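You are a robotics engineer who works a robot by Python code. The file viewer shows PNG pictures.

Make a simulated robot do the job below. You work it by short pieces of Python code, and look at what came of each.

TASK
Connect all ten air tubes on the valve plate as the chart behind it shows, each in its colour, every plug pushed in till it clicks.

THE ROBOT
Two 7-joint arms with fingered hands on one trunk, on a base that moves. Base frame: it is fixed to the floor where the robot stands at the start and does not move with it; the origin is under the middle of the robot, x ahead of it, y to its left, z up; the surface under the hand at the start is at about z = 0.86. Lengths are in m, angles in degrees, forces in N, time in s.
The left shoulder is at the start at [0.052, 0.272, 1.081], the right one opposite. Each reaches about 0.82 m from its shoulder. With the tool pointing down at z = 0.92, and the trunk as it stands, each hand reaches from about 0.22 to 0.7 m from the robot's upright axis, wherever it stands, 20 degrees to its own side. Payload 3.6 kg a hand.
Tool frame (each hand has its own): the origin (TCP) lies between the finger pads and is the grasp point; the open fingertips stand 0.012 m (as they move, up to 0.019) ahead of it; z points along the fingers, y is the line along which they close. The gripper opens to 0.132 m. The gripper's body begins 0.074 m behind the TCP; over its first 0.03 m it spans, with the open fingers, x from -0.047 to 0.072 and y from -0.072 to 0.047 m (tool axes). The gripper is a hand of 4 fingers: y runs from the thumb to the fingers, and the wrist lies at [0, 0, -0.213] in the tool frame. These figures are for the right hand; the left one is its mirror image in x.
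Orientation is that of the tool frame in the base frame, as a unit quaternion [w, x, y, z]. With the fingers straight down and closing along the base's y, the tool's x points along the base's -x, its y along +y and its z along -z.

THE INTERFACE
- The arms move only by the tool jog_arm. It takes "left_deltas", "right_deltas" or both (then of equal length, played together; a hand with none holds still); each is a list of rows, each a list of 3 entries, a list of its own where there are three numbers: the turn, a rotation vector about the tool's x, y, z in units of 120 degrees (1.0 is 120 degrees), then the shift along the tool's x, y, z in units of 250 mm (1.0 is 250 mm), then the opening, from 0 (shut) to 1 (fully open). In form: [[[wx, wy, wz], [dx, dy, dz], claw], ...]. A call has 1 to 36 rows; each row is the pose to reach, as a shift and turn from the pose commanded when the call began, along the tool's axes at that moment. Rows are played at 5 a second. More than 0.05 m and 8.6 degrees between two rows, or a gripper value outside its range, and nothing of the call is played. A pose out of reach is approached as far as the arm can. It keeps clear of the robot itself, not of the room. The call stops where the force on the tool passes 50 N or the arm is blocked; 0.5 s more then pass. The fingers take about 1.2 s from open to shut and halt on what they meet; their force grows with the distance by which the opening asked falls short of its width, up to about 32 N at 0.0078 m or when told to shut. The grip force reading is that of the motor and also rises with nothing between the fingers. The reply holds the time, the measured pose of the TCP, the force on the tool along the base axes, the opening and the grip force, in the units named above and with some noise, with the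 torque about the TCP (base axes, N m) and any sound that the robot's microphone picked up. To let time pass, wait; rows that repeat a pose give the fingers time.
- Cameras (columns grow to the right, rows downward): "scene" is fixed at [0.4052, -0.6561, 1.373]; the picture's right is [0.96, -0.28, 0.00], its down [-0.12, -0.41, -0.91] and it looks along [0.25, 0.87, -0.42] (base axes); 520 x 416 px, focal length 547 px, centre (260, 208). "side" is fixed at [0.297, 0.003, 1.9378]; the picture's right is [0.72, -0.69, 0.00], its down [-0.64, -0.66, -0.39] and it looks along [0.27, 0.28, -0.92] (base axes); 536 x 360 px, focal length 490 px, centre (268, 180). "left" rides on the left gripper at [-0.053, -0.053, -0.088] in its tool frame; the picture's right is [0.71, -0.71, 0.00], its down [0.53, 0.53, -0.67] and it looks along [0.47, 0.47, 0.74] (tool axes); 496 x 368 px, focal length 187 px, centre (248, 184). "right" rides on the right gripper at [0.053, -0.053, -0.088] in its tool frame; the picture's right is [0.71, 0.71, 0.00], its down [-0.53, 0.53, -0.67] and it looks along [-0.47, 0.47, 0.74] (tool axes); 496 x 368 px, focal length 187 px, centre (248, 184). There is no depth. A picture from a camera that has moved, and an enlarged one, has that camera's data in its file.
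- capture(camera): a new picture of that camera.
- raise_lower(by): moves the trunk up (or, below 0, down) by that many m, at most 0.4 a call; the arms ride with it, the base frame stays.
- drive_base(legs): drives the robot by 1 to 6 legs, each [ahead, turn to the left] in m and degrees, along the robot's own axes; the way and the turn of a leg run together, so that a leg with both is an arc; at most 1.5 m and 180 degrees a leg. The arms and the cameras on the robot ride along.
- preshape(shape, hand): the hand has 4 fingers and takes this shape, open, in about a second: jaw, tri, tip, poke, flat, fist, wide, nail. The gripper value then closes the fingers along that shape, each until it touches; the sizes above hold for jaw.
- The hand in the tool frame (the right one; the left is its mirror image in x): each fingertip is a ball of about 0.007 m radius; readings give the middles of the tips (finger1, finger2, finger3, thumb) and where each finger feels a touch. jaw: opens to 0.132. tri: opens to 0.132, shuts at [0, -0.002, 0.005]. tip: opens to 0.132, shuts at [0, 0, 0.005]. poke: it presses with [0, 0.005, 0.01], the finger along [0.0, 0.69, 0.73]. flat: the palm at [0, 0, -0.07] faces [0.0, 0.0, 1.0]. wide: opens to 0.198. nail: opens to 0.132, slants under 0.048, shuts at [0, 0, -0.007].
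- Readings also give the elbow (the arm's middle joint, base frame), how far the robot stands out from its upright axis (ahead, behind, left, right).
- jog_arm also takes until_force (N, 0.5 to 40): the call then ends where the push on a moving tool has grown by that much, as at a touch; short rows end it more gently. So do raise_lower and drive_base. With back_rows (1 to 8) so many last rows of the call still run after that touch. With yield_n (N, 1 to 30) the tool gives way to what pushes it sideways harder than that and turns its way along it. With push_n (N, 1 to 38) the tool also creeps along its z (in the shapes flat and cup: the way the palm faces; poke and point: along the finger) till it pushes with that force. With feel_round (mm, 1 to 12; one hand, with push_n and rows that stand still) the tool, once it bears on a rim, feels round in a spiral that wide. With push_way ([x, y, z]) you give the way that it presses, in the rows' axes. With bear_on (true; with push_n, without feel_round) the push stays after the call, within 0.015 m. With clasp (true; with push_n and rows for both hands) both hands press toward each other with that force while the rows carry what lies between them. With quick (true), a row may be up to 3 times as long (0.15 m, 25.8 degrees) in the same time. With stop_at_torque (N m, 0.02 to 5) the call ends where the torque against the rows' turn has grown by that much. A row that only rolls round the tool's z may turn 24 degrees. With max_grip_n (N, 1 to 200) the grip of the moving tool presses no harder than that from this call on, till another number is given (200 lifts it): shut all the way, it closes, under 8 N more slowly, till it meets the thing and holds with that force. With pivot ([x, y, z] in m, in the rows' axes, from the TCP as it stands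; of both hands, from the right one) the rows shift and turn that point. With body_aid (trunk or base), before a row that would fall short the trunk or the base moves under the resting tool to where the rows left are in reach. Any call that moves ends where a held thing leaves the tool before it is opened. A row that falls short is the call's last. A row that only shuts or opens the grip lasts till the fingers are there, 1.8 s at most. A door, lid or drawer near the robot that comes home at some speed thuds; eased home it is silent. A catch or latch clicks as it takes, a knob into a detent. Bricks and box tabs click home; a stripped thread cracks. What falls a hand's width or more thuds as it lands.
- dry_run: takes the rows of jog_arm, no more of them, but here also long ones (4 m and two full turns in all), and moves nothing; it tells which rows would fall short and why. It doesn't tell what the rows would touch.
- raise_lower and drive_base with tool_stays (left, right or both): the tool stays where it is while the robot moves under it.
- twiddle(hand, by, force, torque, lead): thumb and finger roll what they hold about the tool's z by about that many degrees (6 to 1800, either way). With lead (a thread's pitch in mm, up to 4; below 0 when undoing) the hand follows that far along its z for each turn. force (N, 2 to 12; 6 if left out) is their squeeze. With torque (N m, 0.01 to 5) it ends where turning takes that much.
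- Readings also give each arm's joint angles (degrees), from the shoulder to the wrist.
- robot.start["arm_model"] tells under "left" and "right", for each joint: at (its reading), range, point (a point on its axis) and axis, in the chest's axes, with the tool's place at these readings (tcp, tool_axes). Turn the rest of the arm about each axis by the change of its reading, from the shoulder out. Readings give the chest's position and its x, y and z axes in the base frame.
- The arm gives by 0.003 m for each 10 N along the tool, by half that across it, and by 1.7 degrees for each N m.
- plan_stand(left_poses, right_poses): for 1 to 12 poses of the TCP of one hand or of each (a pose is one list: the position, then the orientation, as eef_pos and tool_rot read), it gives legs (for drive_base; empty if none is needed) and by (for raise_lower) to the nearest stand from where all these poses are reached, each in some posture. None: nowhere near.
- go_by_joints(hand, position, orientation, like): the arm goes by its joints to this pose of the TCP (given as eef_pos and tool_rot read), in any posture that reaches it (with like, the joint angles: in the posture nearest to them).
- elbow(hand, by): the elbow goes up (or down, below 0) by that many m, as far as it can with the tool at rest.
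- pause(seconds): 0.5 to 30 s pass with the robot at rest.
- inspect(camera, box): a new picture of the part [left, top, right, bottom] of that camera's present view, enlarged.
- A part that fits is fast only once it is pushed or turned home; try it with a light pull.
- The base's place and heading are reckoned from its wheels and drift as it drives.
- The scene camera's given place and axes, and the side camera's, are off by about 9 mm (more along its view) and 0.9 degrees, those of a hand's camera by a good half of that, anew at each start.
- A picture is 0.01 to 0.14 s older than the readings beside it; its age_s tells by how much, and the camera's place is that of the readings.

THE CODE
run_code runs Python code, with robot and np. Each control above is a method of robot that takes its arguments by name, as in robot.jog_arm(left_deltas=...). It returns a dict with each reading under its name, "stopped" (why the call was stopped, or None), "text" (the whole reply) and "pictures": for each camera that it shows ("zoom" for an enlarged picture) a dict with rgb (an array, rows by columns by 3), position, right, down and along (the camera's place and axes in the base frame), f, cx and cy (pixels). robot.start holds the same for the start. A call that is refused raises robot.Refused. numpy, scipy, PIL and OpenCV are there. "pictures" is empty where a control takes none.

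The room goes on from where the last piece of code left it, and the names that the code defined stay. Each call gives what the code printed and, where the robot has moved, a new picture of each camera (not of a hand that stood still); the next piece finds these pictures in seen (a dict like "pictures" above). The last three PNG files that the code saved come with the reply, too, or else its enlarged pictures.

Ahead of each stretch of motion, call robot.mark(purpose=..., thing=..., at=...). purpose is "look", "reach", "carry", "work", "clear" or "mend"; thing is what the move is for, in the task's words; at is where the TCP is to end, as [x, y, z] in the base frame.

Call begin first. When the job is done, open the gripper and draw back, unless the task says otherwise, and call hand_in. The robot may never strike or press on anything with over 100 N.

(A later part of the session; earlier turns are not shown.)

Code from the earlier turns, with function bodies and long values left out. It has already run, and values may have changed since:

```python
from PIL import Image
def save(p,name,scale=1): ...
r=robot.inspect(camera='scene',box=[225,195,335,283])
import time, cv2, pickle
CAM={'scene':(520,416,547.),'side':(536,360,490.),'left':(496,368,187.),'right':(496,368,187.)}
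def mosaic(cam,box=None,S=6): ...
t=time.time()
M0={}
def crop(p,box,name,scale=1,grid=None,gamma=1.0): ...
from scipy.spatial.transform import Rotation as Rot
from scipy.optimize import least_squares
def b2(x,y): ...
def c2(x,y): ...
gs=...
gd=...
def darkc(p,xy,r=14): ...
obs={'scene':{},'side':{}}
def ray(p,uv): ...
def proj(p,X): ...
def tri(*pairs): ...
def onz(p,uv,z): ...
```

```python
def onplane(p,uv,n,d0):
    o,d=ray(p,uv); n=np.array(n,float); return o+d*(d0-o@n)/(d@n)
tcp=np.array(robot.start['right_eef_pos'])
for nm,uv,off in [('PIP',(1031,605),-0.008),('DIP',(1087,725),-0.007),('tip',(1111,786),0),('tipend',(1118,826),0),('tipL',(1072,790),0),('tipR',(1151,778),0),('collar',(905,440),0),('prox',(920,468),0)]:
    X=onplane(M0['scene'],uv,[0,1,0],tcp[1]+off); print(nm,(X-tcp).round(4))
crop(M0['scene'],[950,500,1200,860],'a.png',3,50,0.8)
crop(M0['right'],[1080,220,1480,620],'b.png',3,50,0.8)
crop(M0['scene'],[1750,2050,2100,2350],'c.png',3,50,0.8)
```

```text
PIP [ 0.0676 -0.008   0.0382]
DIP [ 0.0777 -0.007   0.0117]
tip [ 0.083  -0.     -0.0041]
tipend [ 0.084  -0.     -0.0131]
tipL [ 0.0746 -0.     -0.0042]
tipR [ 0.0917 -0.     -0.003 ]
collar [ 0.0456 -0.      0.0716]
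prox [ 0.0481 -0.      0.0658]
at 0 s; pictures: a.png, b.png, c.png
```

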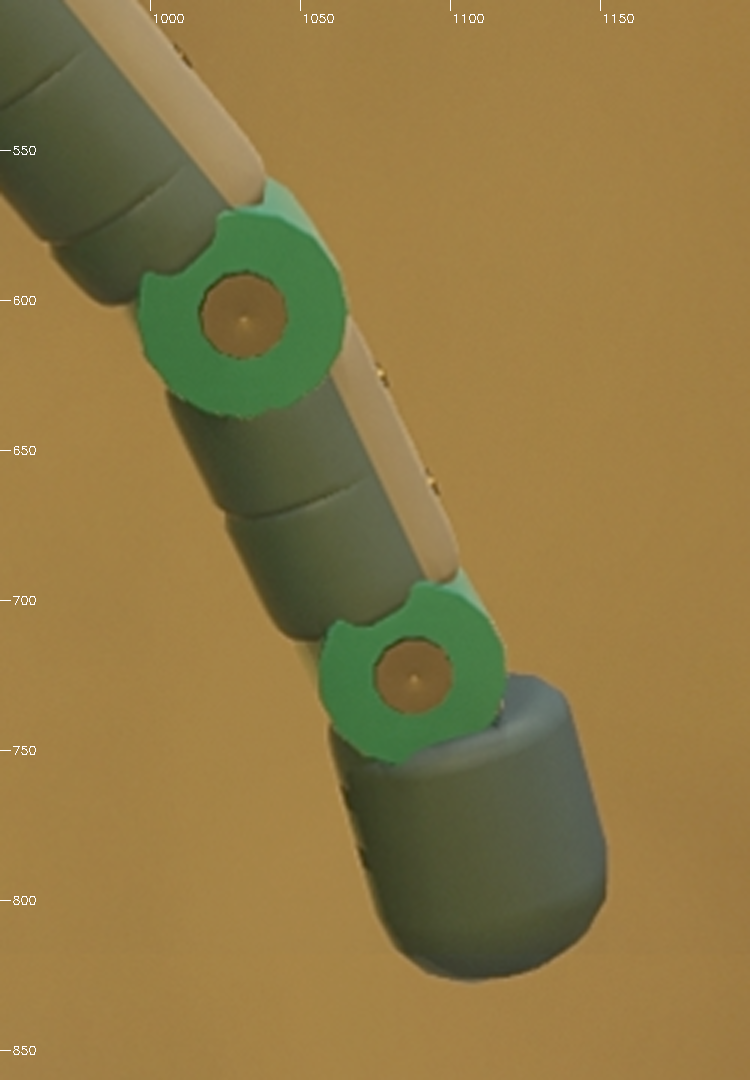

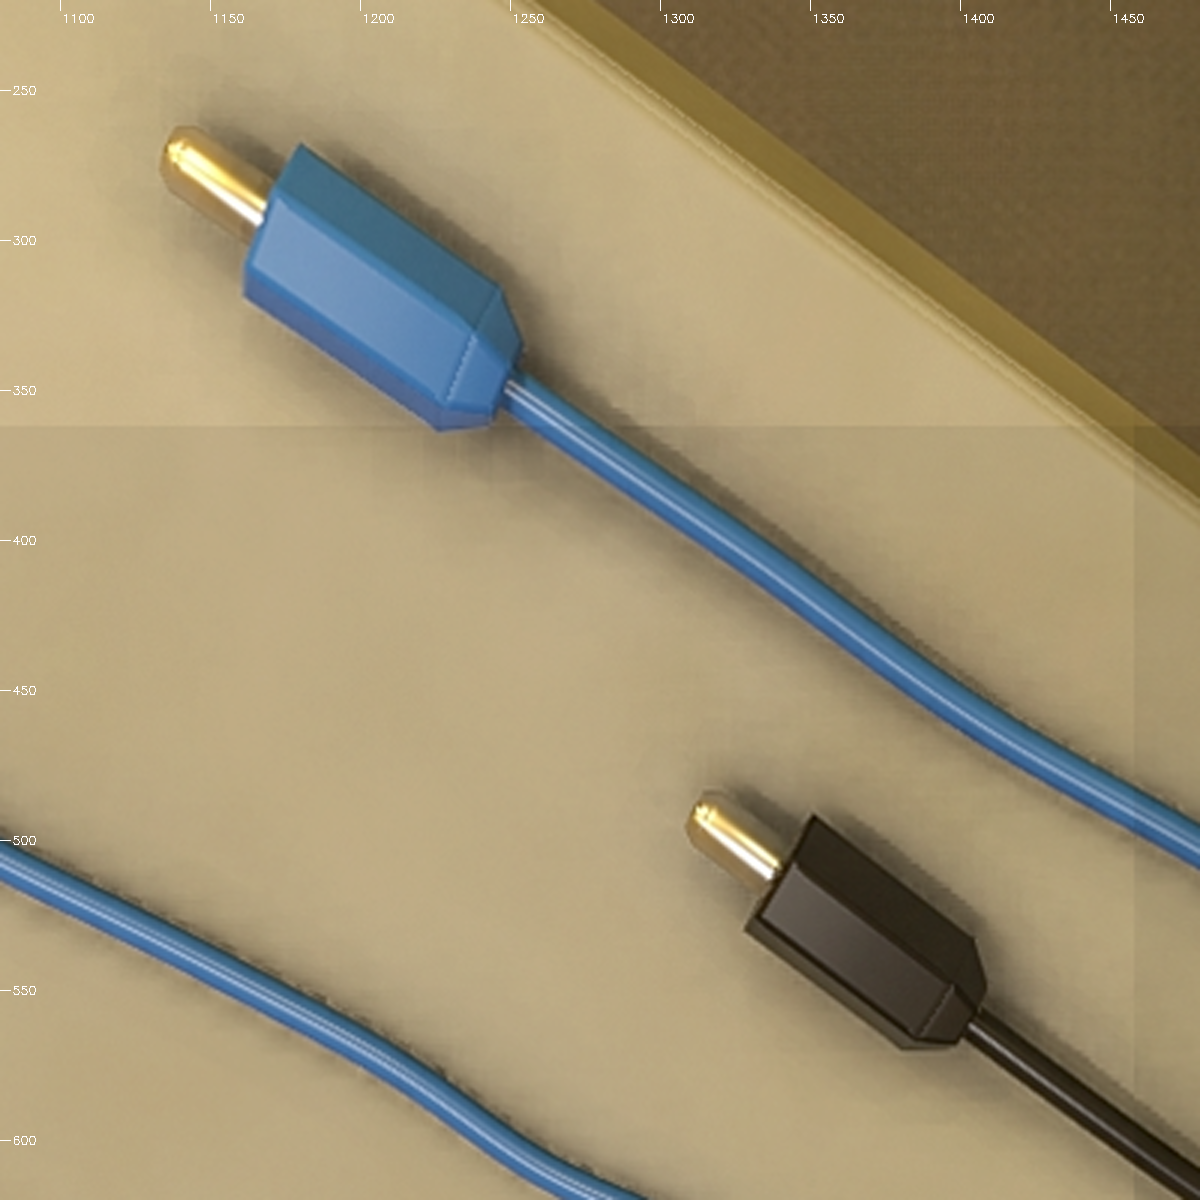

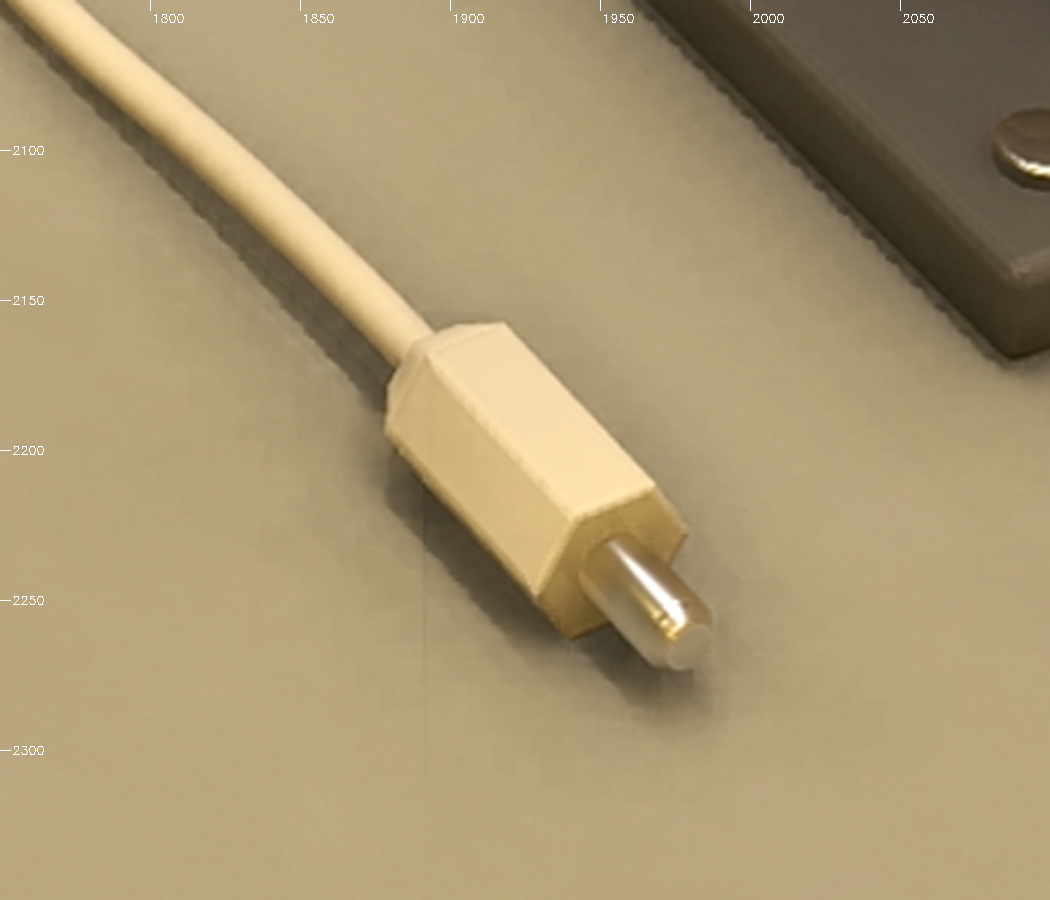

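```python
gr={'REG':(1713,1346),'GIN':(1562,1490),'GOUT':(1463,1457),'COUT':(1292,1400),'CIN':(1171,1360),'P':(1539,1273),'1A':(1469,1243),'2A':(1396,1213),'3A':(1319,1181),'4A':(1239,1148),
'1B':(1417,1297),'2B':(1347,1270),'3B':(1273,1241),'4B':(1196,1211),'AIR':(1057,1073),'BLOW':(955,1030),'VAC':(846,985)}
gr['REG']=(1713,1346)
obs['right']={}
for k,v in gr.items():
    a,n,w=darkc(M0['right'],v,13); obs['right'][k]=a; print(k,a.round(1),n,w)
def sheet(items,name,cols=4,half=60,scale=3,gamma=0.8):
    T=[]
    for p,uv,lab in items:
        x0,y0=int(round(uv[0]))-half,int(round(uv[1]))-half
        big=cv2.copyMakeBorder(p['rgb'],half*2,half*2,half*2,half*2,cv2.BORDER_CONSTANT)
        im=big[y0+2*half:y0+4*half,x0+2*half:x0+4*half]
        if im.shape[:2]!=(2*half,2*half): im=np.zeros((2*half,2*half,3),np.uint8)
        im=(255*(im/255.)**gamma).astype(np.uint8)
        im=cv2.resize(im,None,fx=scale,fy=scale,interpolation=cv2.INTER_CUBIC)
        c=(int((uv[0]-x0)*scale),int((uv[1]-y0)*scale))
        cv2.drawMarker(im,c,(255,0,255),cv2.MARKER_CROSS,10,1)
        cv2.putText(im,'%s %d,%d'%(lab,uv[0],uv[1]),(3,14),0,0.45,(255,255,255),1)
        T.append(im)
    while len(T)%cols: T.append(np.zeros_like(T[0]))
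    Image.fromarray(np.vstack([np.hstack(T[i:i+cols]) for i in range(0,len(T),cols)])).save(name)
R_,L_=M0['right'],M0['left']
sheet([(R_,(704,410),'thDIP'),(R_,(636,748),'thPIP'),(R_,(2340,424),'f1DIP'),(R_,(2458,752),'f1PIP'),(R_,(1023,1430),'f3DIP'),(R_,(1984,1422),'f2DIP'),(R_,(2036,1634),'f2PIP'),
(L_,(608,502),'f1DIP'),(L_,(508,860),'f1PIP'),(L_,(2228,504),'thDIP'),(L_,(2284,856),'thPIP'),(L_,(972,1462),'f2DIP'),(L_,(924,1686),'f2PIP'),(L_,(1922,1452),'f3DIP')],'a.png',4,150,1.2)
crop(M0['side'],[200,150,1700,1300],'b.png',1,100,0.8)
crop(M0['scene'],[400,880,1900,2350],'c.png',0.9,100,0.8)
```

```text
REG [1713.5 1346.9] 82 13
GIN [1561.6 1491.6] 46 11
GOUT [1463.1 1458.8] 55 12
COUT [1291.9 1401.8] 62 12
CIN [1170.7 1361.4] 72 13
P [1538.8 1274. ] 96 14
1A [1468.5 1244.6] 109 15
2A [1396.1 1214.4] 115 16
3A [1319.6 1182.5] 130 15
4A [1238.6 1148.7] 142 17
1B [1417.7 1298.8] 86 14
2B [1347.5 1271.2] 99 14
3B [1273.5 1242.5] 111 15
4B [1195.4 1212.2] 117 15
AIR [1056.6 1072.8] 173 18
BLOW [ 953.8 1029.9] 195 19
VAC [843.9 984.4] 219 20
at 0 s; pictures: a.png, b.png, c.png
```

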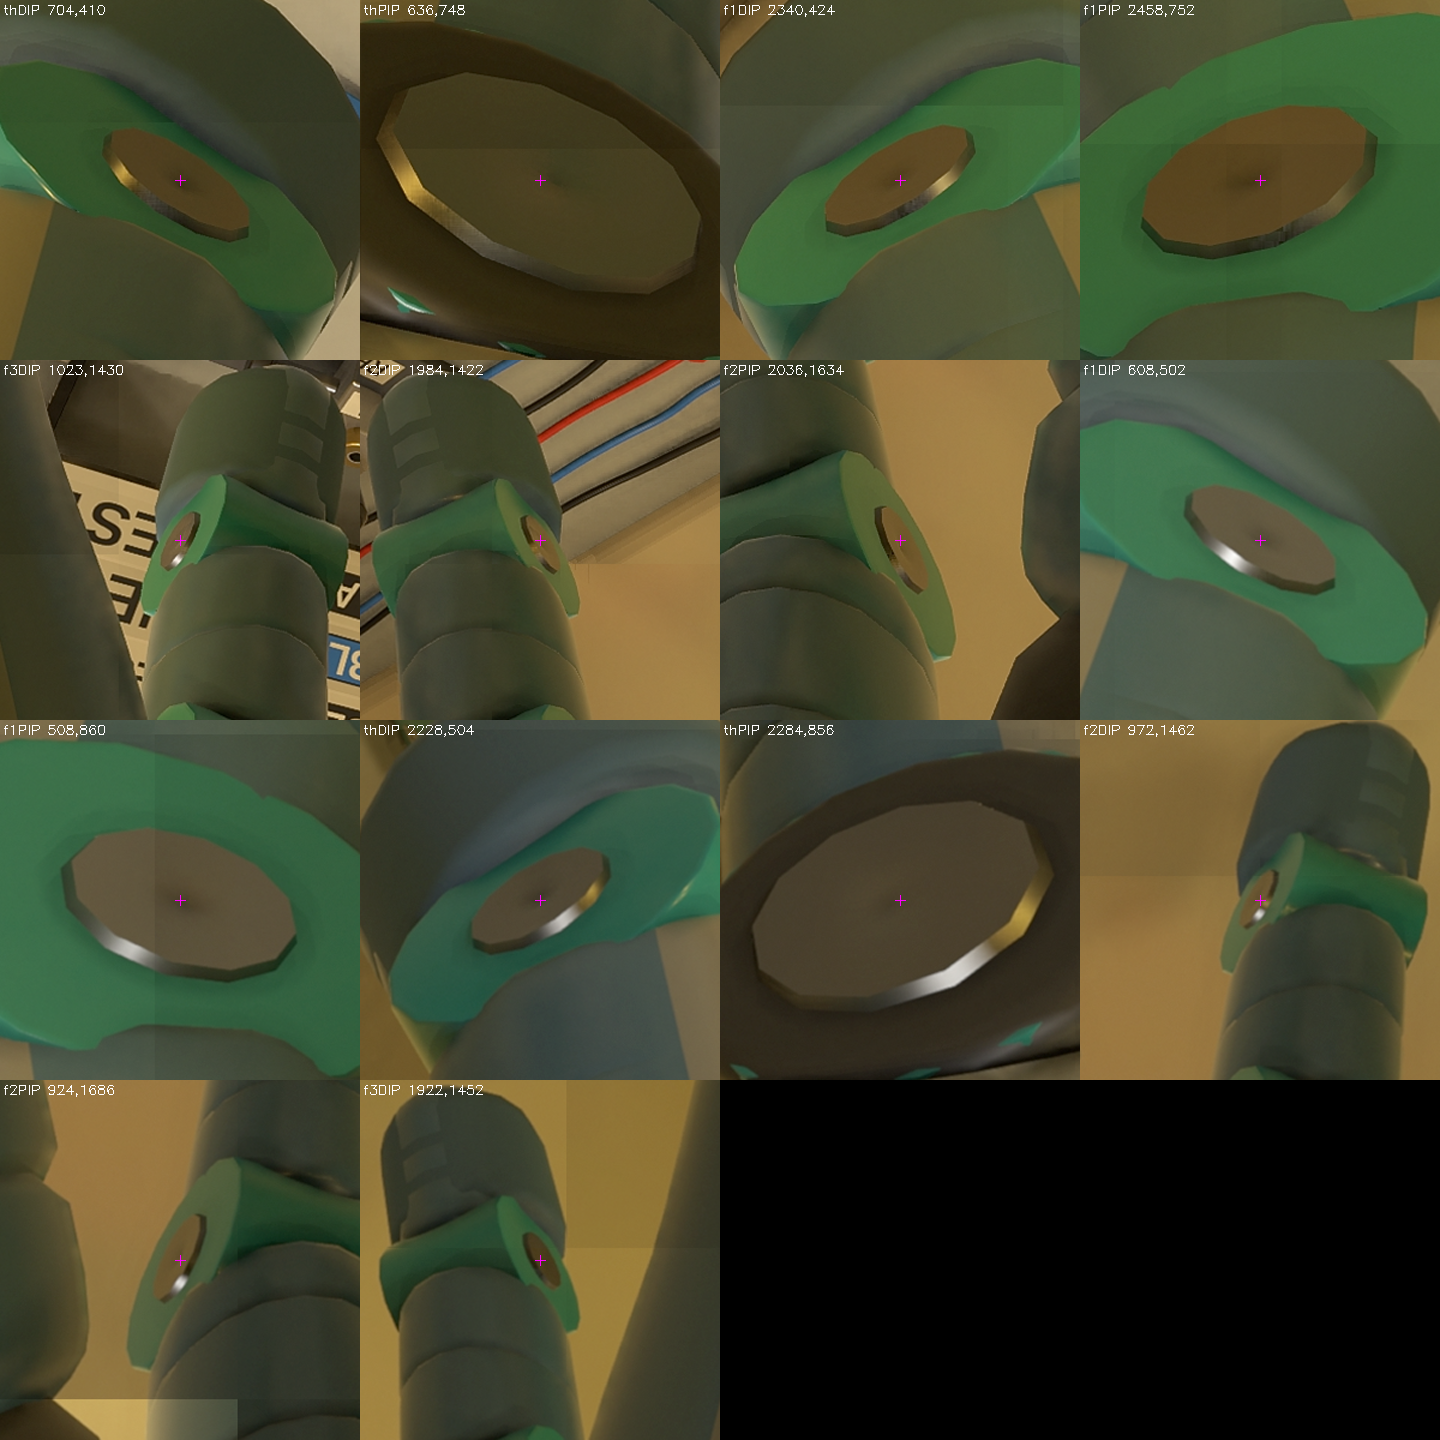

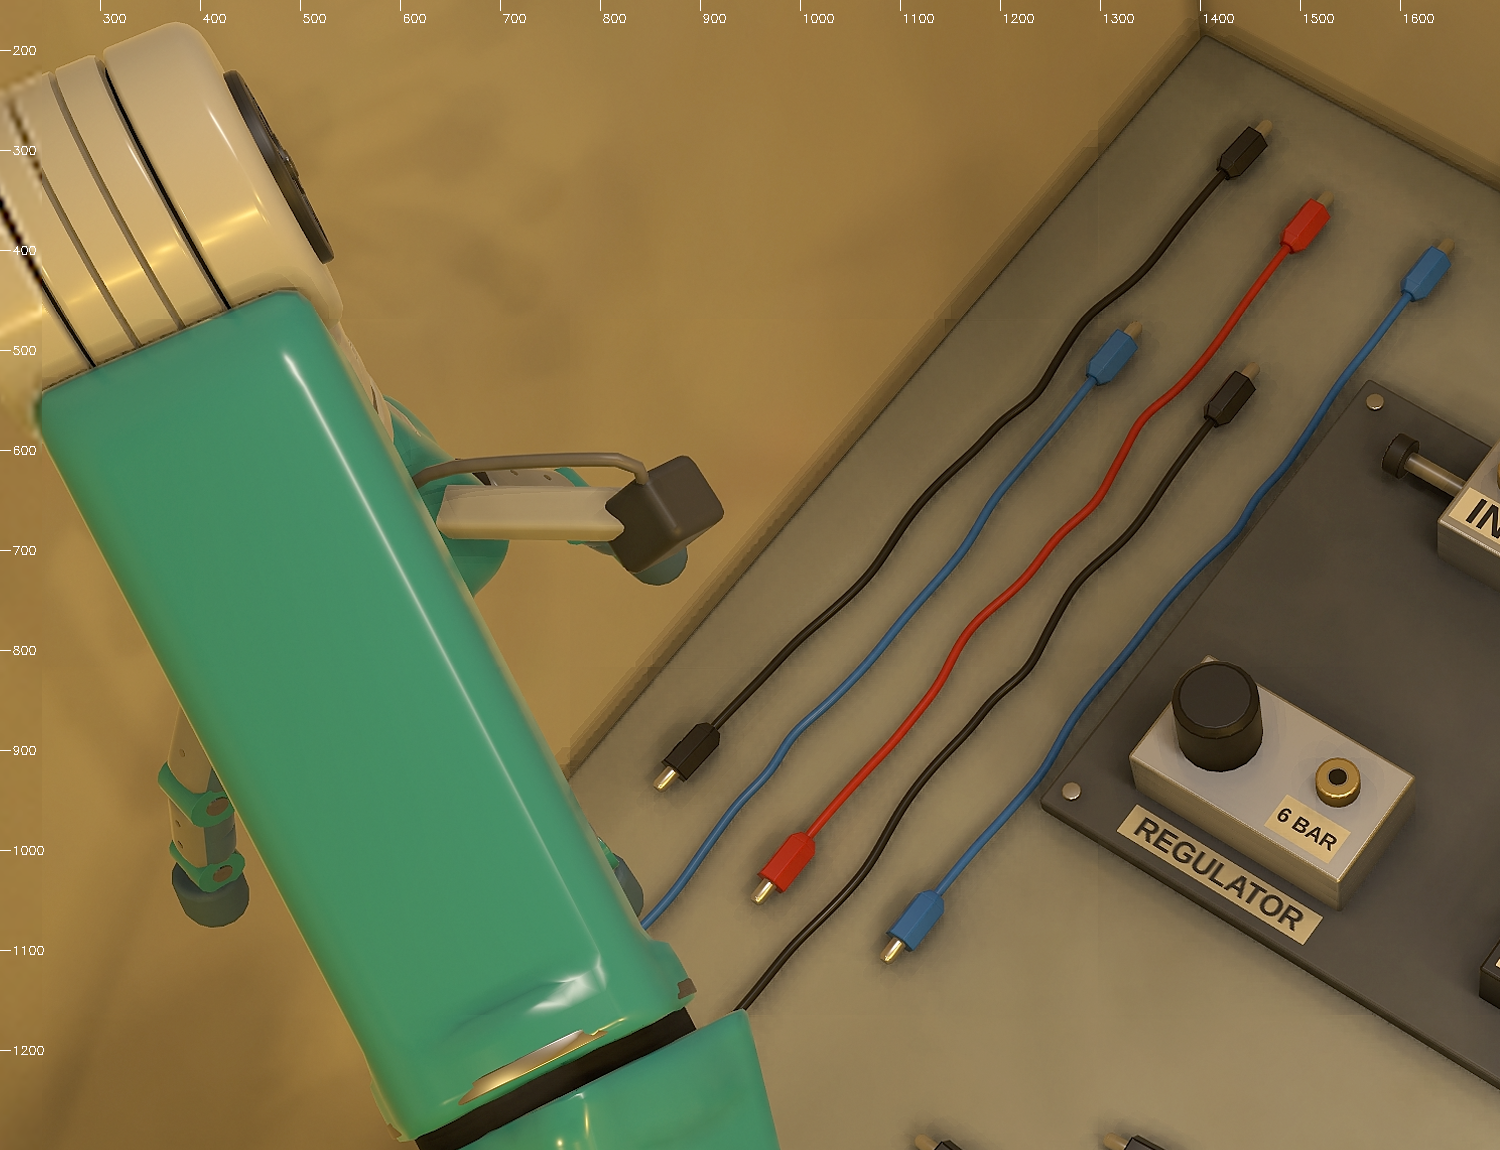

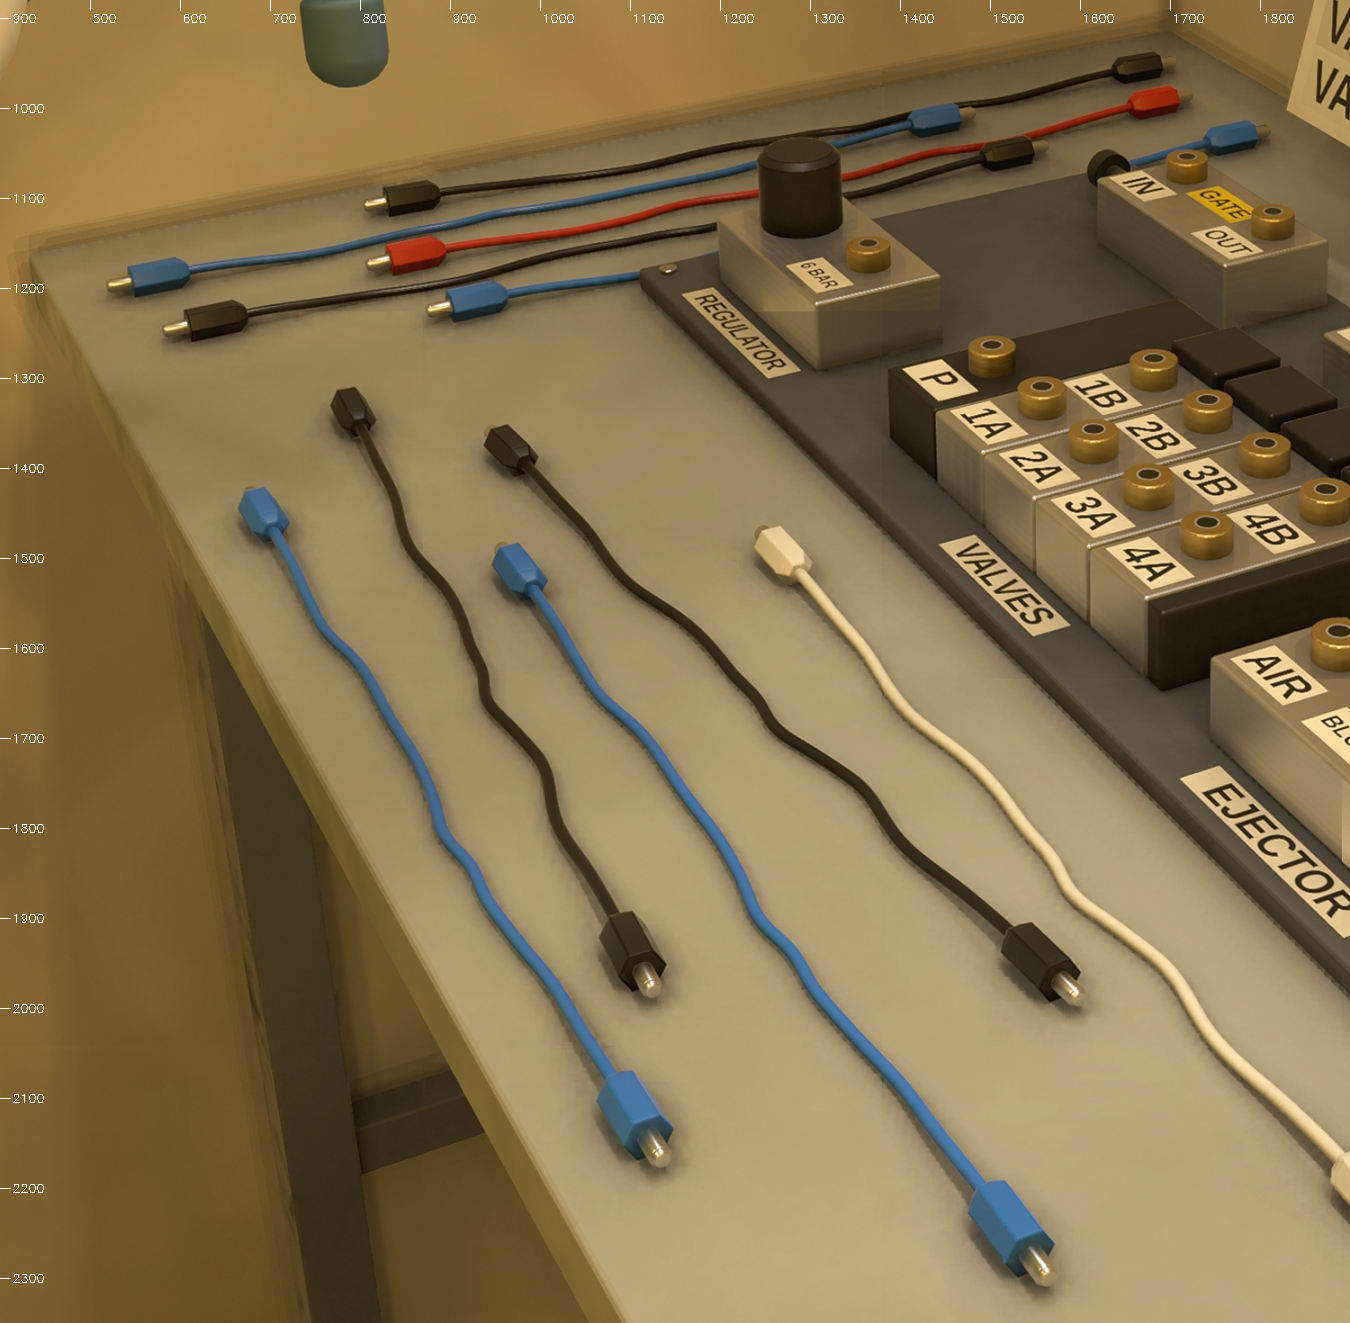

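```python
def q2R(q): return Rot.from_quat([q[1],q[2],q[3],q[0]]).as_matrix()
def R2q(R):
    q=Rot.from_matrix(R).as_quat(); return [q[3],q[0],q[1],q[2]]
def rv(v): return Rot.from_rotvec(v).as_matrix()
def camR(p):
    U,_,Vt=np.linalg.svd(np.array([p['right'],p['down'],p['along']]).T); return U@Vt
st=robot.start
T0={h:(np.array(st[h+'_eef_pos']),q2R(st[h+'_tool_rot'])) for h in('left','right')}
NOM={}
for h in('left','right'):
    p,R=T0[h]; NOM[h]=(R.T@(np.array(M0[h]['position'])-p),R.T@camR(M0[h])); print(h,NOM[h])
for c in('scene','side'): NOM[c]=(np.array(M0[c]['position']),camR(M0[c]))
# pin tip ends (centre of the flat end)
def c3(x,y): return (400+x/0.9,880+y/0.9)
pins={'scene':{'L1n':c3(367,205),'L2n':c3(110,286),'L3n':c3(369,265),'L4n':c3(166,330),'L5n':c3(430,310),'F1r':c3(662,1160),'F2r':c3(653,990),'F3r':c3(1047,1278),'F4r':c3(1078,998),'F5r':(1978.7,2266)},
'side':{'L1n':(860,935),'L3n':(958,1049),'L5n':(1086,1110)},
'left':{'L1n':(1034,515),'L2n':(1372,624),'L3n':(1147,369),'L4n':(1424,470),'L5n':(1196,158)},
'right':{'F1r':(1138,266),'F2r':(1313,489),'F4r':(1019,665)}}
items=[(M0[c],uv,c+k) for c in pins for k,uv in pins[c].items()]
sheet(items,'a.png',6,24,5)
sheet([(M0['side'],(418,956),'PIP'),(M0['side'],(421,1022),'DIP'),(M0['side'],(411,1045),'tip'),(M0['scene'],(784,931),'thumb'),(M0['scene'],(1111,786),'f3'),(M0['side'],(1722,1690),'f')],'b.png',3,70,3)
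```

```text
left (array([-0.05342859, -0.05209307, -0.08790693]), array([[ 7.06418363e-01,  5.27380537e-01,  4.72062353e-01],
       [-7.07794469e-01,  5.26080002e-01,  4.71451823e-01],
       [ 2.91951883e-04, -6.67165348e-01,  7.44909601e-01]]))
right (array([ 0.05319389, -0.05310649, -0.0865    ]), array([[ 0.7081066 , -0.52614646, -0.47090865],
       [ 0.70610303,  0.52585499,  0.47423099],
       [-0.00188529, -0.66831612,  0.743875  ]]))
at 0 s; pictures: a.png, b.png
```

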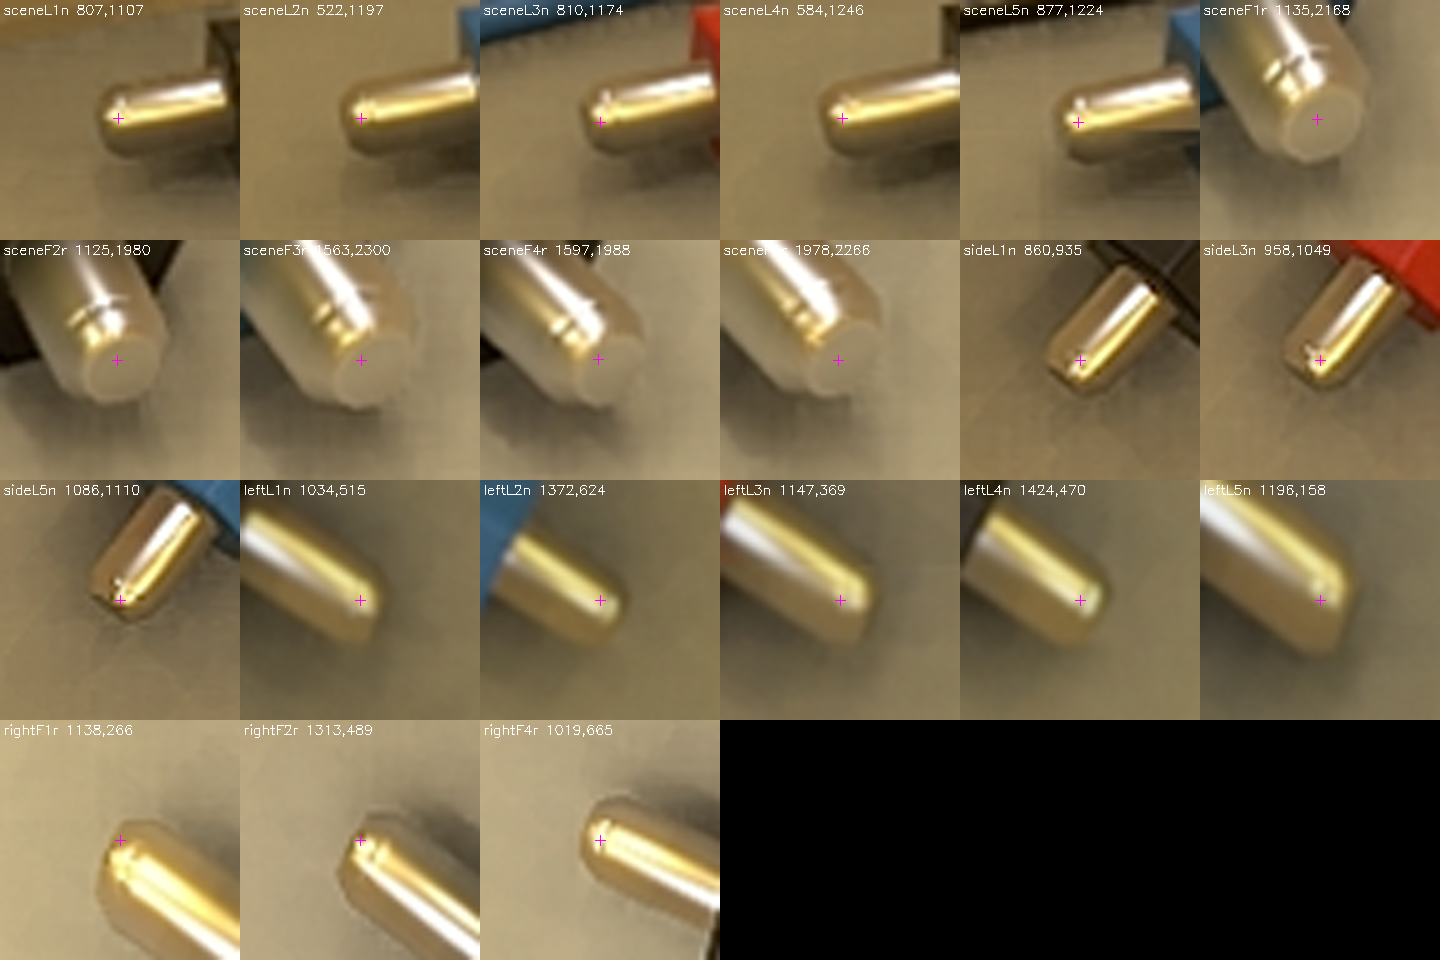

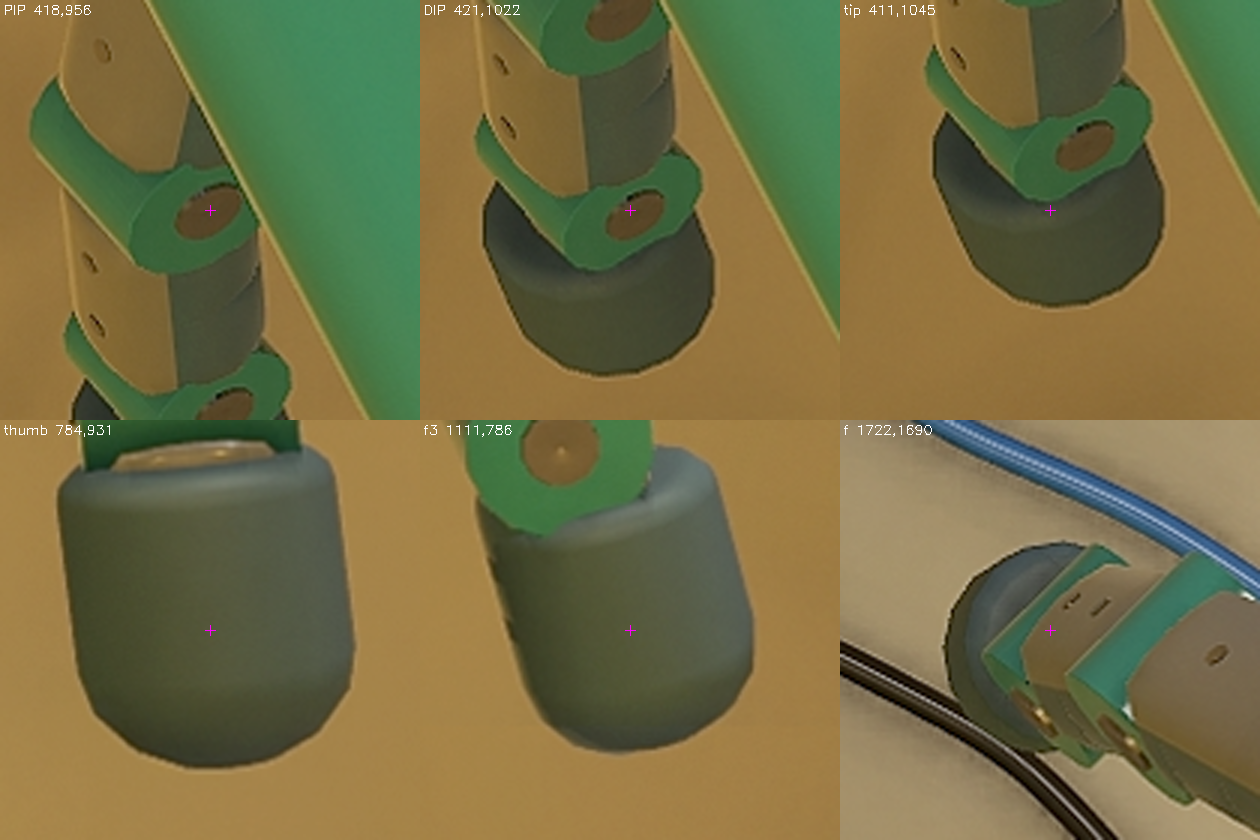

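```python
for i in range(4):
    r=robot.capture(camera='right'); p=r['pictures']['right']
    print([k for k in r.keys()] if i==0 else '', r.get('right_eef_pos'),r.get('right_tool_rot'),p['position'],p['along'])
print(r['text'])
print(M0['right']['position'],st['pictures']['right']['position'],st['right_eef_pos'],st['right_tool_rot'])
```

```text
['stopped', 'text', 'taken', 'pictures'] None None [ 0.3654 -0.0287  1.2548] [ 0.4719  0.4733 -0.7439]
 None None [ 0.3654 -0.0287  1.2548] [ 0.4719  0.4733 -0.7439]
 None None [ 0.3654 -0.0287  1.2548] [ 0.4719  0.4733 -0.7439]
 None None [ 0.3654 -0.0287  1.2548] [ 0.4719  0.4733 -0.7439]
taken
[ 0.3654 -0.0287  1.2548] [ 0.3654 -0.0287  1.2548] [0.4187, 0.0243, 1.1683] [0.0, 0.001, 1.0, 0.0]
at 0 s; pictures: none, as the robot has not moved
```

```python
pins={'scene':{'L1n':(804.8,1107.8),'L2n':(519,1198.5),'L3n':(807,1174.6),'L4n':(581,1247.3),'L5n':(874.5,1225),'F1r':(1135.6,2169.6),'F2r':(1126,1981.5),'F3r':(1564.2,2301.8),'F4r':(1599.5,1990),'F5r':(1979.5,2265.5)},
'side':{'L1n':(858,938),'L3n':(956,1051.5),'L5n':(1084.5,1111)},
'left':{'L1n':(1036.5,519),'L2n':(1374,629),'L3n':(1150,373),'L4n':(1427,474),'L5n':(1198,163)},
'right':{'F1r':(1137,266.5),'F2r':(1312,488.5),'F4r':(1016,664)}}
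# rivets: (camera, hand, finger direction angle in tool, joint, side sign, uv)
def fdir(h,f):
    d={'f1':(1,0),'f2':(0,1),'f3':(-1,0),'th':(0,-1)}[f]
    return np.array([d[0]*(1 if h=='right' else -1),d[1],0.])
riv=[('right','right','th','DIP',(1,0,0),(704,410)),('right','right','f1','DIP',(0,-1,0),(2335,422)),('right','right','f1','PIP',(0,-1,0),(2450,749)),('right','right','f3','DIP',(0,-1,0),(1021,1428)),('right','right','f2','DIP',(1,0,0),(1986,1424)),('right','right','f2','PIP',(1,0,0),(2040,1640)),
('left','left','f1','DIP',(0,-1,0),(612,498)),('left','left','f1','PIP',(0,-1,0),(513,858)),('left','left','th','DIP',(-1,0,0),(2226,502)),('left','left','f2','DIP',(-1,0,0),(970,1460)),('left','left','f2','PIP',(-1,0,0),(921,1683)),('left','left','f3','DIP',(0,-1,0),(1925,1450)),
('scene','right','f3','DIP',(0,-1,0),(1088,725.5)),('scene','right','f3','PIP',(0,-1,0),(1031,605)),('side','left','f3','PIP',(0,-1,0),(418,957)),('side','left','f3','DIP',(0,-1,0),(423,1024))]
PN=list(gs); pinN=list(pins['scene'])
P0={k:tri((M0['scene'],obs['scene'][k]),(M0['side'],obs['side'][k]))[0] for k in PN}
def mkcam(pos,R,like): 
    d=dict(like); d.update(position=pos,right=R[:,0],down=R[:,1],along=R[:,2]); return d
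MNOM={h:(np.array([s*0.053,-0.053,-0.0877]),None) for h,s in(('right',1),('left',-1))}
for h,s in(('right',1),('left',-1)):
    al=np.array([-s*0.4718,0.4718,0.7449]); al/=np.linalg.norm(al); ri=np.array([1,s,0])/np.sqrt(2)
    MNOM[h]=(MNOM[h][0],np.array([ri,np.cross(al,ri),al]).T)
def unpack(x):
    C={};i=0;mount={}
    for c in('scene','side'):
        C[c]=mkcam(NOM[c][0]+x[i:i+3],rv(x[i+3:i+6])@NOM[c][1],M0[c]); i+=6
    for h in('left','right'):
        mp,mR=MNOM[h][0]+x[i:i+3],rv(x[i+3:i+6])@MNOM[h][1]; i+=6; mount[h]=(mp,mR)
        p,R=T0[h]; C[h]=mkcam(p+R@mp,R@mR,M0[h])
    zp,zt=x[i:i+2]; i+=2
    J={'PIP':x[i:i+3],'DIP':x[i+3:i+6]}; i+=6
    P={}
    for k in PN: P[k]=np.array([x[i],x[i+1],zp]); i+=2
    for k in pinN: P[k]=np.array([x[i],x[i+1],zt]); i+=2
    return C,mount,J,P
def res(x):
    C,mount,J,P=unpack(x); r=[]
    for c in obs:
        for k,uv in obs[c].items(): r+=list((proj(C[c],P[k])-uv)/0.5)
    for c in pins:
        for k,uv in pins[c].items(): r+=list((proj(C[c],P[k])-np.array(uv))/1.5)
    for c,h,f,j,s,uv in riv:
        X=fdir(h,f)*J[j][0]+np.array([0,0,J[j][1]])+np.array(s)*J[j][2]
        if c==h:
            d=mount[h][1].T@(X-mount[h][0]); u=np.array([M0[c]['cx'],M0[c]['cy']])+M0[c]['f']*d[:2]/d[2]; r+=list((u-uv)/4)
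        else: r+=list((proj(C[c],T0[h][0]+T0[h][1]@X)-uv)/4)
    r+=list(x[0:3]/0.007)+list(x[3:6]/0.012)+list(x[6:9]/0.007)+list(x[9:12]/0.012)+list(x[12:15]/0.004)+list(x[15:18]/0.007)+list(x[18:21]/0.004)+list(x[21:24]/0.007)
    return np.array(r)
x0=np.r_[np.zeros(24),0.914,0.868,0.0576,-0.038,0.008,0.0677,-0.0117,0.007,np.ravel([P0[k][:2] for k in PN]),np.ravel([onz(M0['scene'],pins['scene'][k],0.868)[:2] for k in pinN])]
s=least_squares(res,x0,x_scale=0.001)
C0,mount,J,P=unpack(s.x)
print(s.cost,np.abs(s.fun).max()); print(s.x[:24].reshape(4,6).round(4)); print(s.x[24:32].round(4))
print('sd',np.sqrt(np.diag(np.linalg.inv(s.jac.T@s.jac)))[:34].round(4))
e1=np.mean([P[b]-P[a] for a,b in[('1A','1B'),('2A','2B'),('3A','3B'),('4A','4B')]],0); e2=P['REG']-P['CUP']; e2/=np.linalg.norm(e2); e1=np.cross(e2,[0,0,1]); print(np.degrees(np.arctan2(e1[1],e1[0])))
for k in P: d=P[k]-P['1A']; print(k,P[k].round(4),round(d@e1,4),round(d@e2,4))
print(s.fun[-24-32:-24].round(1))
```

```text
18.102424786062496 2.0909655925504222
[[-0.0039 -0.0019  0.0088 -0.0013  0.0125  0.0048]
 [-0.0022  0.0003  0.0006  0.0074  0.0036 -0.0097]
 [ 0.0052  0.002   0.0026  0.0083  0.0115 -0.0068]
 [-0.0084  0.0045  0.0006 -0.0037  0.0094 -0.0022]]
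[ 0.9162  0.8732  0.0586 -0.0448  0.0078  0.0687 -0.018   0.007 ]
sd [0.0013 0.0021 0.0026 0.0007 0.0008 0.0016 0.0022 0.0022 0.0027 0.0022
 0.0022 0.0015 0.0005 0.0004 0.0025 0.0023 0.0024 0.002  0.0004 0.0003
 0.0025 0.0012 0.0013 0.0015 0.0027 0.0027 0.0004 0.0025 0.0002 0.0005
 0.0025 0.0002 0.0009 0.0007]
12.247220654696113
REG [0.6209 0.388  0.9162] 0.0 0.1456
GIN [0.7693 0.4367 0.9162] 0.1554 0.1618
GOUT [0.7837 0.3705 0.9162] 0.1554 0.094
COUT [0.8064 0.2663 0.9162] 0.1555 -0.0127
CIN [0.8208 0.2001 0.9162] 0.1555 -0.0804
NOUT [0.8496 0.0665 0.9162] 0.1553 -0.217
NIN [8.640e-01 4.000e-04 9.162e-01] 0.1553 -0.2847
P [0.6435 0.2837 0.9162] -0.0 0.0389
1A [0.6518 0.2457 0.9162] 0.0 0.0
2A [0.6598 0.2086 0.9162] -0.0 -0.0379
3A [0.6678 0.1716 0.9162] -0.0 -0.0758
4A [0.6759 0.1346 0.9162] -0.0 -0.1137
1B [0.6966 0.2555 0.9162] 0.0459 0.0001
2B [0.7045 0.2184 0.9162] 0.0458 -0.0379
3B [0.7126 0.1814 0.9162] 0.0458 -0.0757
4B [0.7206 0.1444 0.9162] 0.0458 -0.1136
AIR [0.6924 0.0587 0.9162] 0.0 -0.1913
BLOW [0.7008 0.0198 0.9162] -0.0 -0.2312
VAC [ 0.7093 -0.0191  0.9162] 0.0001 -0.2709
CUP [ 0.7214 -0.075   0.9162] 0.0 -0.3282
L1n [0.4357 0.5922 0.8732] -0.1377 0.3844
L2n [0.3259 0.5359 0.8732] -0.2569 0.3527
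L3n [0.4321 0.5262 0.8732] -0.1552 0.3207
L4n [0.3477 0.4836 0.8732] -0.2466 0.297
L5n [0.4522 0.4713 0.8732] -0.1471 0.2628
F1r [ 0.4625 -0.0667  0.8732] -0.2512 -0.2651
F2r [0.4713 0.0018 0.8732] -0.2281 -0.2
F3r [ 0.5448 -0.1347  0.8732] -0.1852 -0.3491
F4r [ 0.5825 -0.035   0.8732] -0.1273 -0.2596
F5r [ 0.6348 -0.15    0.8732] -0.1005 -0.3831
[ 0.1  1.4  0.7 -1.3 -0.2 -0.4 -0.   0.6 -0.4 -0.  -0.2  0.1  0.1 -0.5
 -0.1  0.1 -0.7  0.   0.6 -0.1  0.3  0.5  0.3  0.2  0.2  0.1 -0.  -0.
  0.6 -0.1  0.6 -0. ]
at 0 s; pictures: none, as the robot has not moved
```

```python
def res2(x):
    C,mount,J,P=unpack(x); r=list(res(x))
    r+=[(J['DIP'][1]+0.0115)/0.0008]
    r+=list((proj(C['scene'],T0['right'][0]+T0['right'][1]@np.array([0,-0.074,0.005]))-np.array([785,934]))/5)
    r+=[(np.linalg.norm(P['1A']-P['4A'])-0.114)/0.0002,(np.linalg.norm(P['AIR']-P['VAC'])-0.08)/0.0002]
    return np.array(r)
s=least_squares(res2,s.x,x_scale=0.001)
C0,mount,J,P=unpack(s.x)
print(s.cost,np.abs(s.fun).max()); print(s.x[:24].reshape(4,6).round(4)); print(s.x[24:32].round(4))
e2=P['REG']-P['CUP']; e2/=np.linalg.norm(e2); e1=np.cross(e2,[0,0,1]); O=P['1A'].copy(); O[2]=0
RP=np.array([e1,e2,[0,0,1]]).T
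def toP(X): return (np.asarray(X)-O)@RP
def frP(X): return O+RP@np.asarray(X,float)
print(O,np.degrees(np.arctan2(e1[1],e1[0])))
zt=P['F1r'][2]-0.008
for nm,c,uv,z in [('tab near-left','scene',c3(28,255),zt),('tab near-left','left',(1338,783),zt),('tab far-left','side',(1405,184),zt),('tab far-left','scene',c3(1170,33),zt),('tab front','scene',c3(628,1320),zt),('tab front','right',(1040,0),zt),('tab back','scene',b2(1349,492),zt),
 ('right edge','right',(190,1128),zt),('right edge','right',(30,0),zt),('left edge','left',(0,60),zt),
 ('chart foot','side',c2(552,144),zt),('chart foot','side',c2(1005,393),zt),('baseboard','right',(1950,620),0),('baseboard','right',(2480,0),0),('baseboard','left',(1530,475),0),('baseboard','left',(2080,880),0),('leg foot','right',(1880,615),0)]:
    print(nm,c,toP(onz(C0[c],uv,z)).round(3))
for nm,a,b in [('chartBR',b2(1160,391),c2(1163,411)),('chartBL',b2(549,40),c2(447,25)),('knob',b2(141,75),c2(161,261)),('screw',b2(748,859),c2(1076,954)),('screw2',b2(1263,656),c2(1265,588)),('screw3',b2(32,170),c2(54,331)),('plate corner',b2(741,901),c2(1084,978)),('ej corner',b2(672,660),c2(986,832)),('nest corner',b2(1058,551),c2(1143,591))]:
    X,e=tri((C0['scene'],a),(C0['side'],b)); print(nm,toP(X).round(4),round(e,4))
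# chart top corners on their plane
for uv in [(503*6,65*6),(340*6,33*6)]:
    for Y in (-0.27,0.15):
        print(uv,Y,toP(onplane(C0['scene'],uv,e2,(O@e2)+Y)).round(3))
# plug size from the white plug in the scene picture (top face corners) and the blue one in the right camera
def w3(x,y): return (1750+x/3,2050+y/3)
ax=P['F5r']-onz(C0['scene'],w3(420,345),P['F5r'][2]); ax/=np.linalg.norm(ax); print('axis',ax)
def b3(x,y): return (1080+x/3,220+y/3)
zc=P['F1r'][2]
for hh in (0.0075,0.008):
    pts={k:onz(C0['right'],b3(*uv),zc+dz) for k,uv,dz in [('fv1',(301,143),0),('fv2',(245,296),0),('ft1',(276,190),hh),('ft2',(247,268),hh),('rt1',(476,330),hh),('rt2',(445,402),hh),('rv1',(499,287),0),('rv2',(438,430),0),('re1',(523,347),0),('re2',(493,420),0)]}
    a=(pts['fv1']+pts['fv2']-pts['rv1']-pts['rv2']); a/=np.linalg.norm(a); v=np.cross([0,0,1],a); f=(pts['fv1']+pts['fv2'])/2
    print({k:(round((X-f)@a,4),round((X-f)@v,4)) for k,X in pts.items()},'tip',(P['F1r']-f)@a,(P['F1r']-f)@v)
for k in pinN: print(k,toP(P[k]).round(4))
```

```text
22.042196260044193 2.1283910868254754
[[-0.0039 -0.0044  0.0035 -0.0016  0.0124  0.0048]
 [-0.0033  0.0003 -0.0042  0.0069  0.0026 -0.0097]
 [ 0.005   0.0017  0.0085  0.0074  0.0118 -0.007 ]
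 [-0.0081  0.0044  0.0065 -0.0027  0.009  -0.0017]]
[ 0.9093  0.8662  0.0589 -0.0387  0.0078  0.0691 -0.0117  0.007 ]
[0.65251608 0.24572973 0.        ] 12.26542878674717
tab near-left scene [-0.278  0.423  0.858]
tab near-left left [-0.276  0.42   0.858]
tab far-left side [0.301 0.424 0.858]
tab far-left scene [0.3   0.422 0.858]
tab front scene [-0.277 -0.306  0.858]
tab front right [-0.289 -0.307  0.858]
tab back scene [ 0.302 -0.28   0.858]
right edge right [ 0.299 -0.522  0.858]
right edge right [-0.154 -0.516  0.858]
left edge left [0.149 0.429 0.858]
chart foot side [0.203 0.082 0.858]
chart foot side [ 0.204 -0.198  0.858]
baseboard right [-0.258  0.448  0.   ]
baseboard right [-0.819  0.436  0.   ]
baseboard left [-0.42  0.42  0.  ]
baseboard left [-1.314  0.421  0.   ]
leg foot right [-0.221  0.38   0.   ]
chartBR [ 0.2018 -0.2664  0.9244] 0.0006
chartBL [0.1997 0.1531 0.924 ] 0.0006
knob [-0.0059  0.1979  0.9304] 0.0003
screw [-0.0489 -0.3564  0.8721] 0.0001
screw2 [ 0.1707 -0.3562  0.872 ] 0.0
screw3 [-0.049   0.2425  0.872 ] 0.0002
plate corner [-0.0562 -0.3652  0.8658] 0.0014
ej corner [-0.0311 -0.2905  0.8999] 0.0016
nest corner [ 0.1224 -0.302   0.8993] 0.0008
(3018, 390) -0.27 [ 0.273 -0.27   1.215]
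(3018, 390) 0.15 [0.804 0.15  1.095]
(2040, 198) -0.27 [-0.029 -0.27   1.283]
(2040, 198) 0.15 [0.277 0.15  1.214]
axis [ 0.19436799 -0.98092868  0.        ]
{'fv1': (np.float64(0.0001), np.float64(-0.0068)), 'fv2': (np.float64(-0.0001), np.float64(0.0068)), 'ft1': (np.float64(-0.0004), np.float64(-0.0038)), 'ft2': (np.float64(-0.0004), np.float64(0.0031)), 'rt1': (np.float64(-0.0199), np.float64(-0.004)), 'rt2': (np.float64(-0.0199), np.float64(0.0027)), 'rv1': (np.float64(-0.0197), np.float64(-0.0068)), 'rv2': (np.float64(-0.0196), np.float64(0.0068)), 're1': (np.float64(-0.0236), np.float64(-0.0037)), 're2': (np.float64(-0.0237), np.float64(0.0032))} tip 0.010235643549226937 -0.0002857370783735458
{'fv1': (np.float64(0.0001), np.float64(-0.0068)), 'fv2': (np.float64(-0.0001), np.float64(0.0068)), 'ft1': (np.float64(-0.0004), np.float64(-0.0039)), 'ft2': (np.float64(-0.0005), np.float64(0.003)), 'rt1': (np.float64(-0.02), np.float64(-0.0041)), 'rt2': (np.float64(-0.0199), np.float64(0.0026)), 'rv1': (np.float64(-0.0197), np.float64(-0.0068)), 'rv2': (np.float64(-0.0196), np.float64(0.0068)), 're1': (np.float64(-0.0236), np.float64(-0.0037)), 're2': (np.float64(-0.0237), np.float64(0.0032))} tip 0.010235643549226937 -0.0002857370783735458
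L1n [-0.138   0.3852  0.8662]
L2n [-0.2576  0.3534  0.8662]
L3n [-0.1555  0.3213  0.8662]
L4n [-0.2473  0.2975  0.8662]
L5n [-0.1475  0.2632  0.8662]
F1r [-0.252  -0.2657  0.8662]
F2r [-0.2288 -0.2004  0.8662]
F3r [-0.1858 -0.3499  0.8662]
F4r [-0.1277 -0.2602  0.8662]
F5r [-0.1009 -0.3841  0.8662]
at 0 s; pictures: none, as the robot has not moved
```

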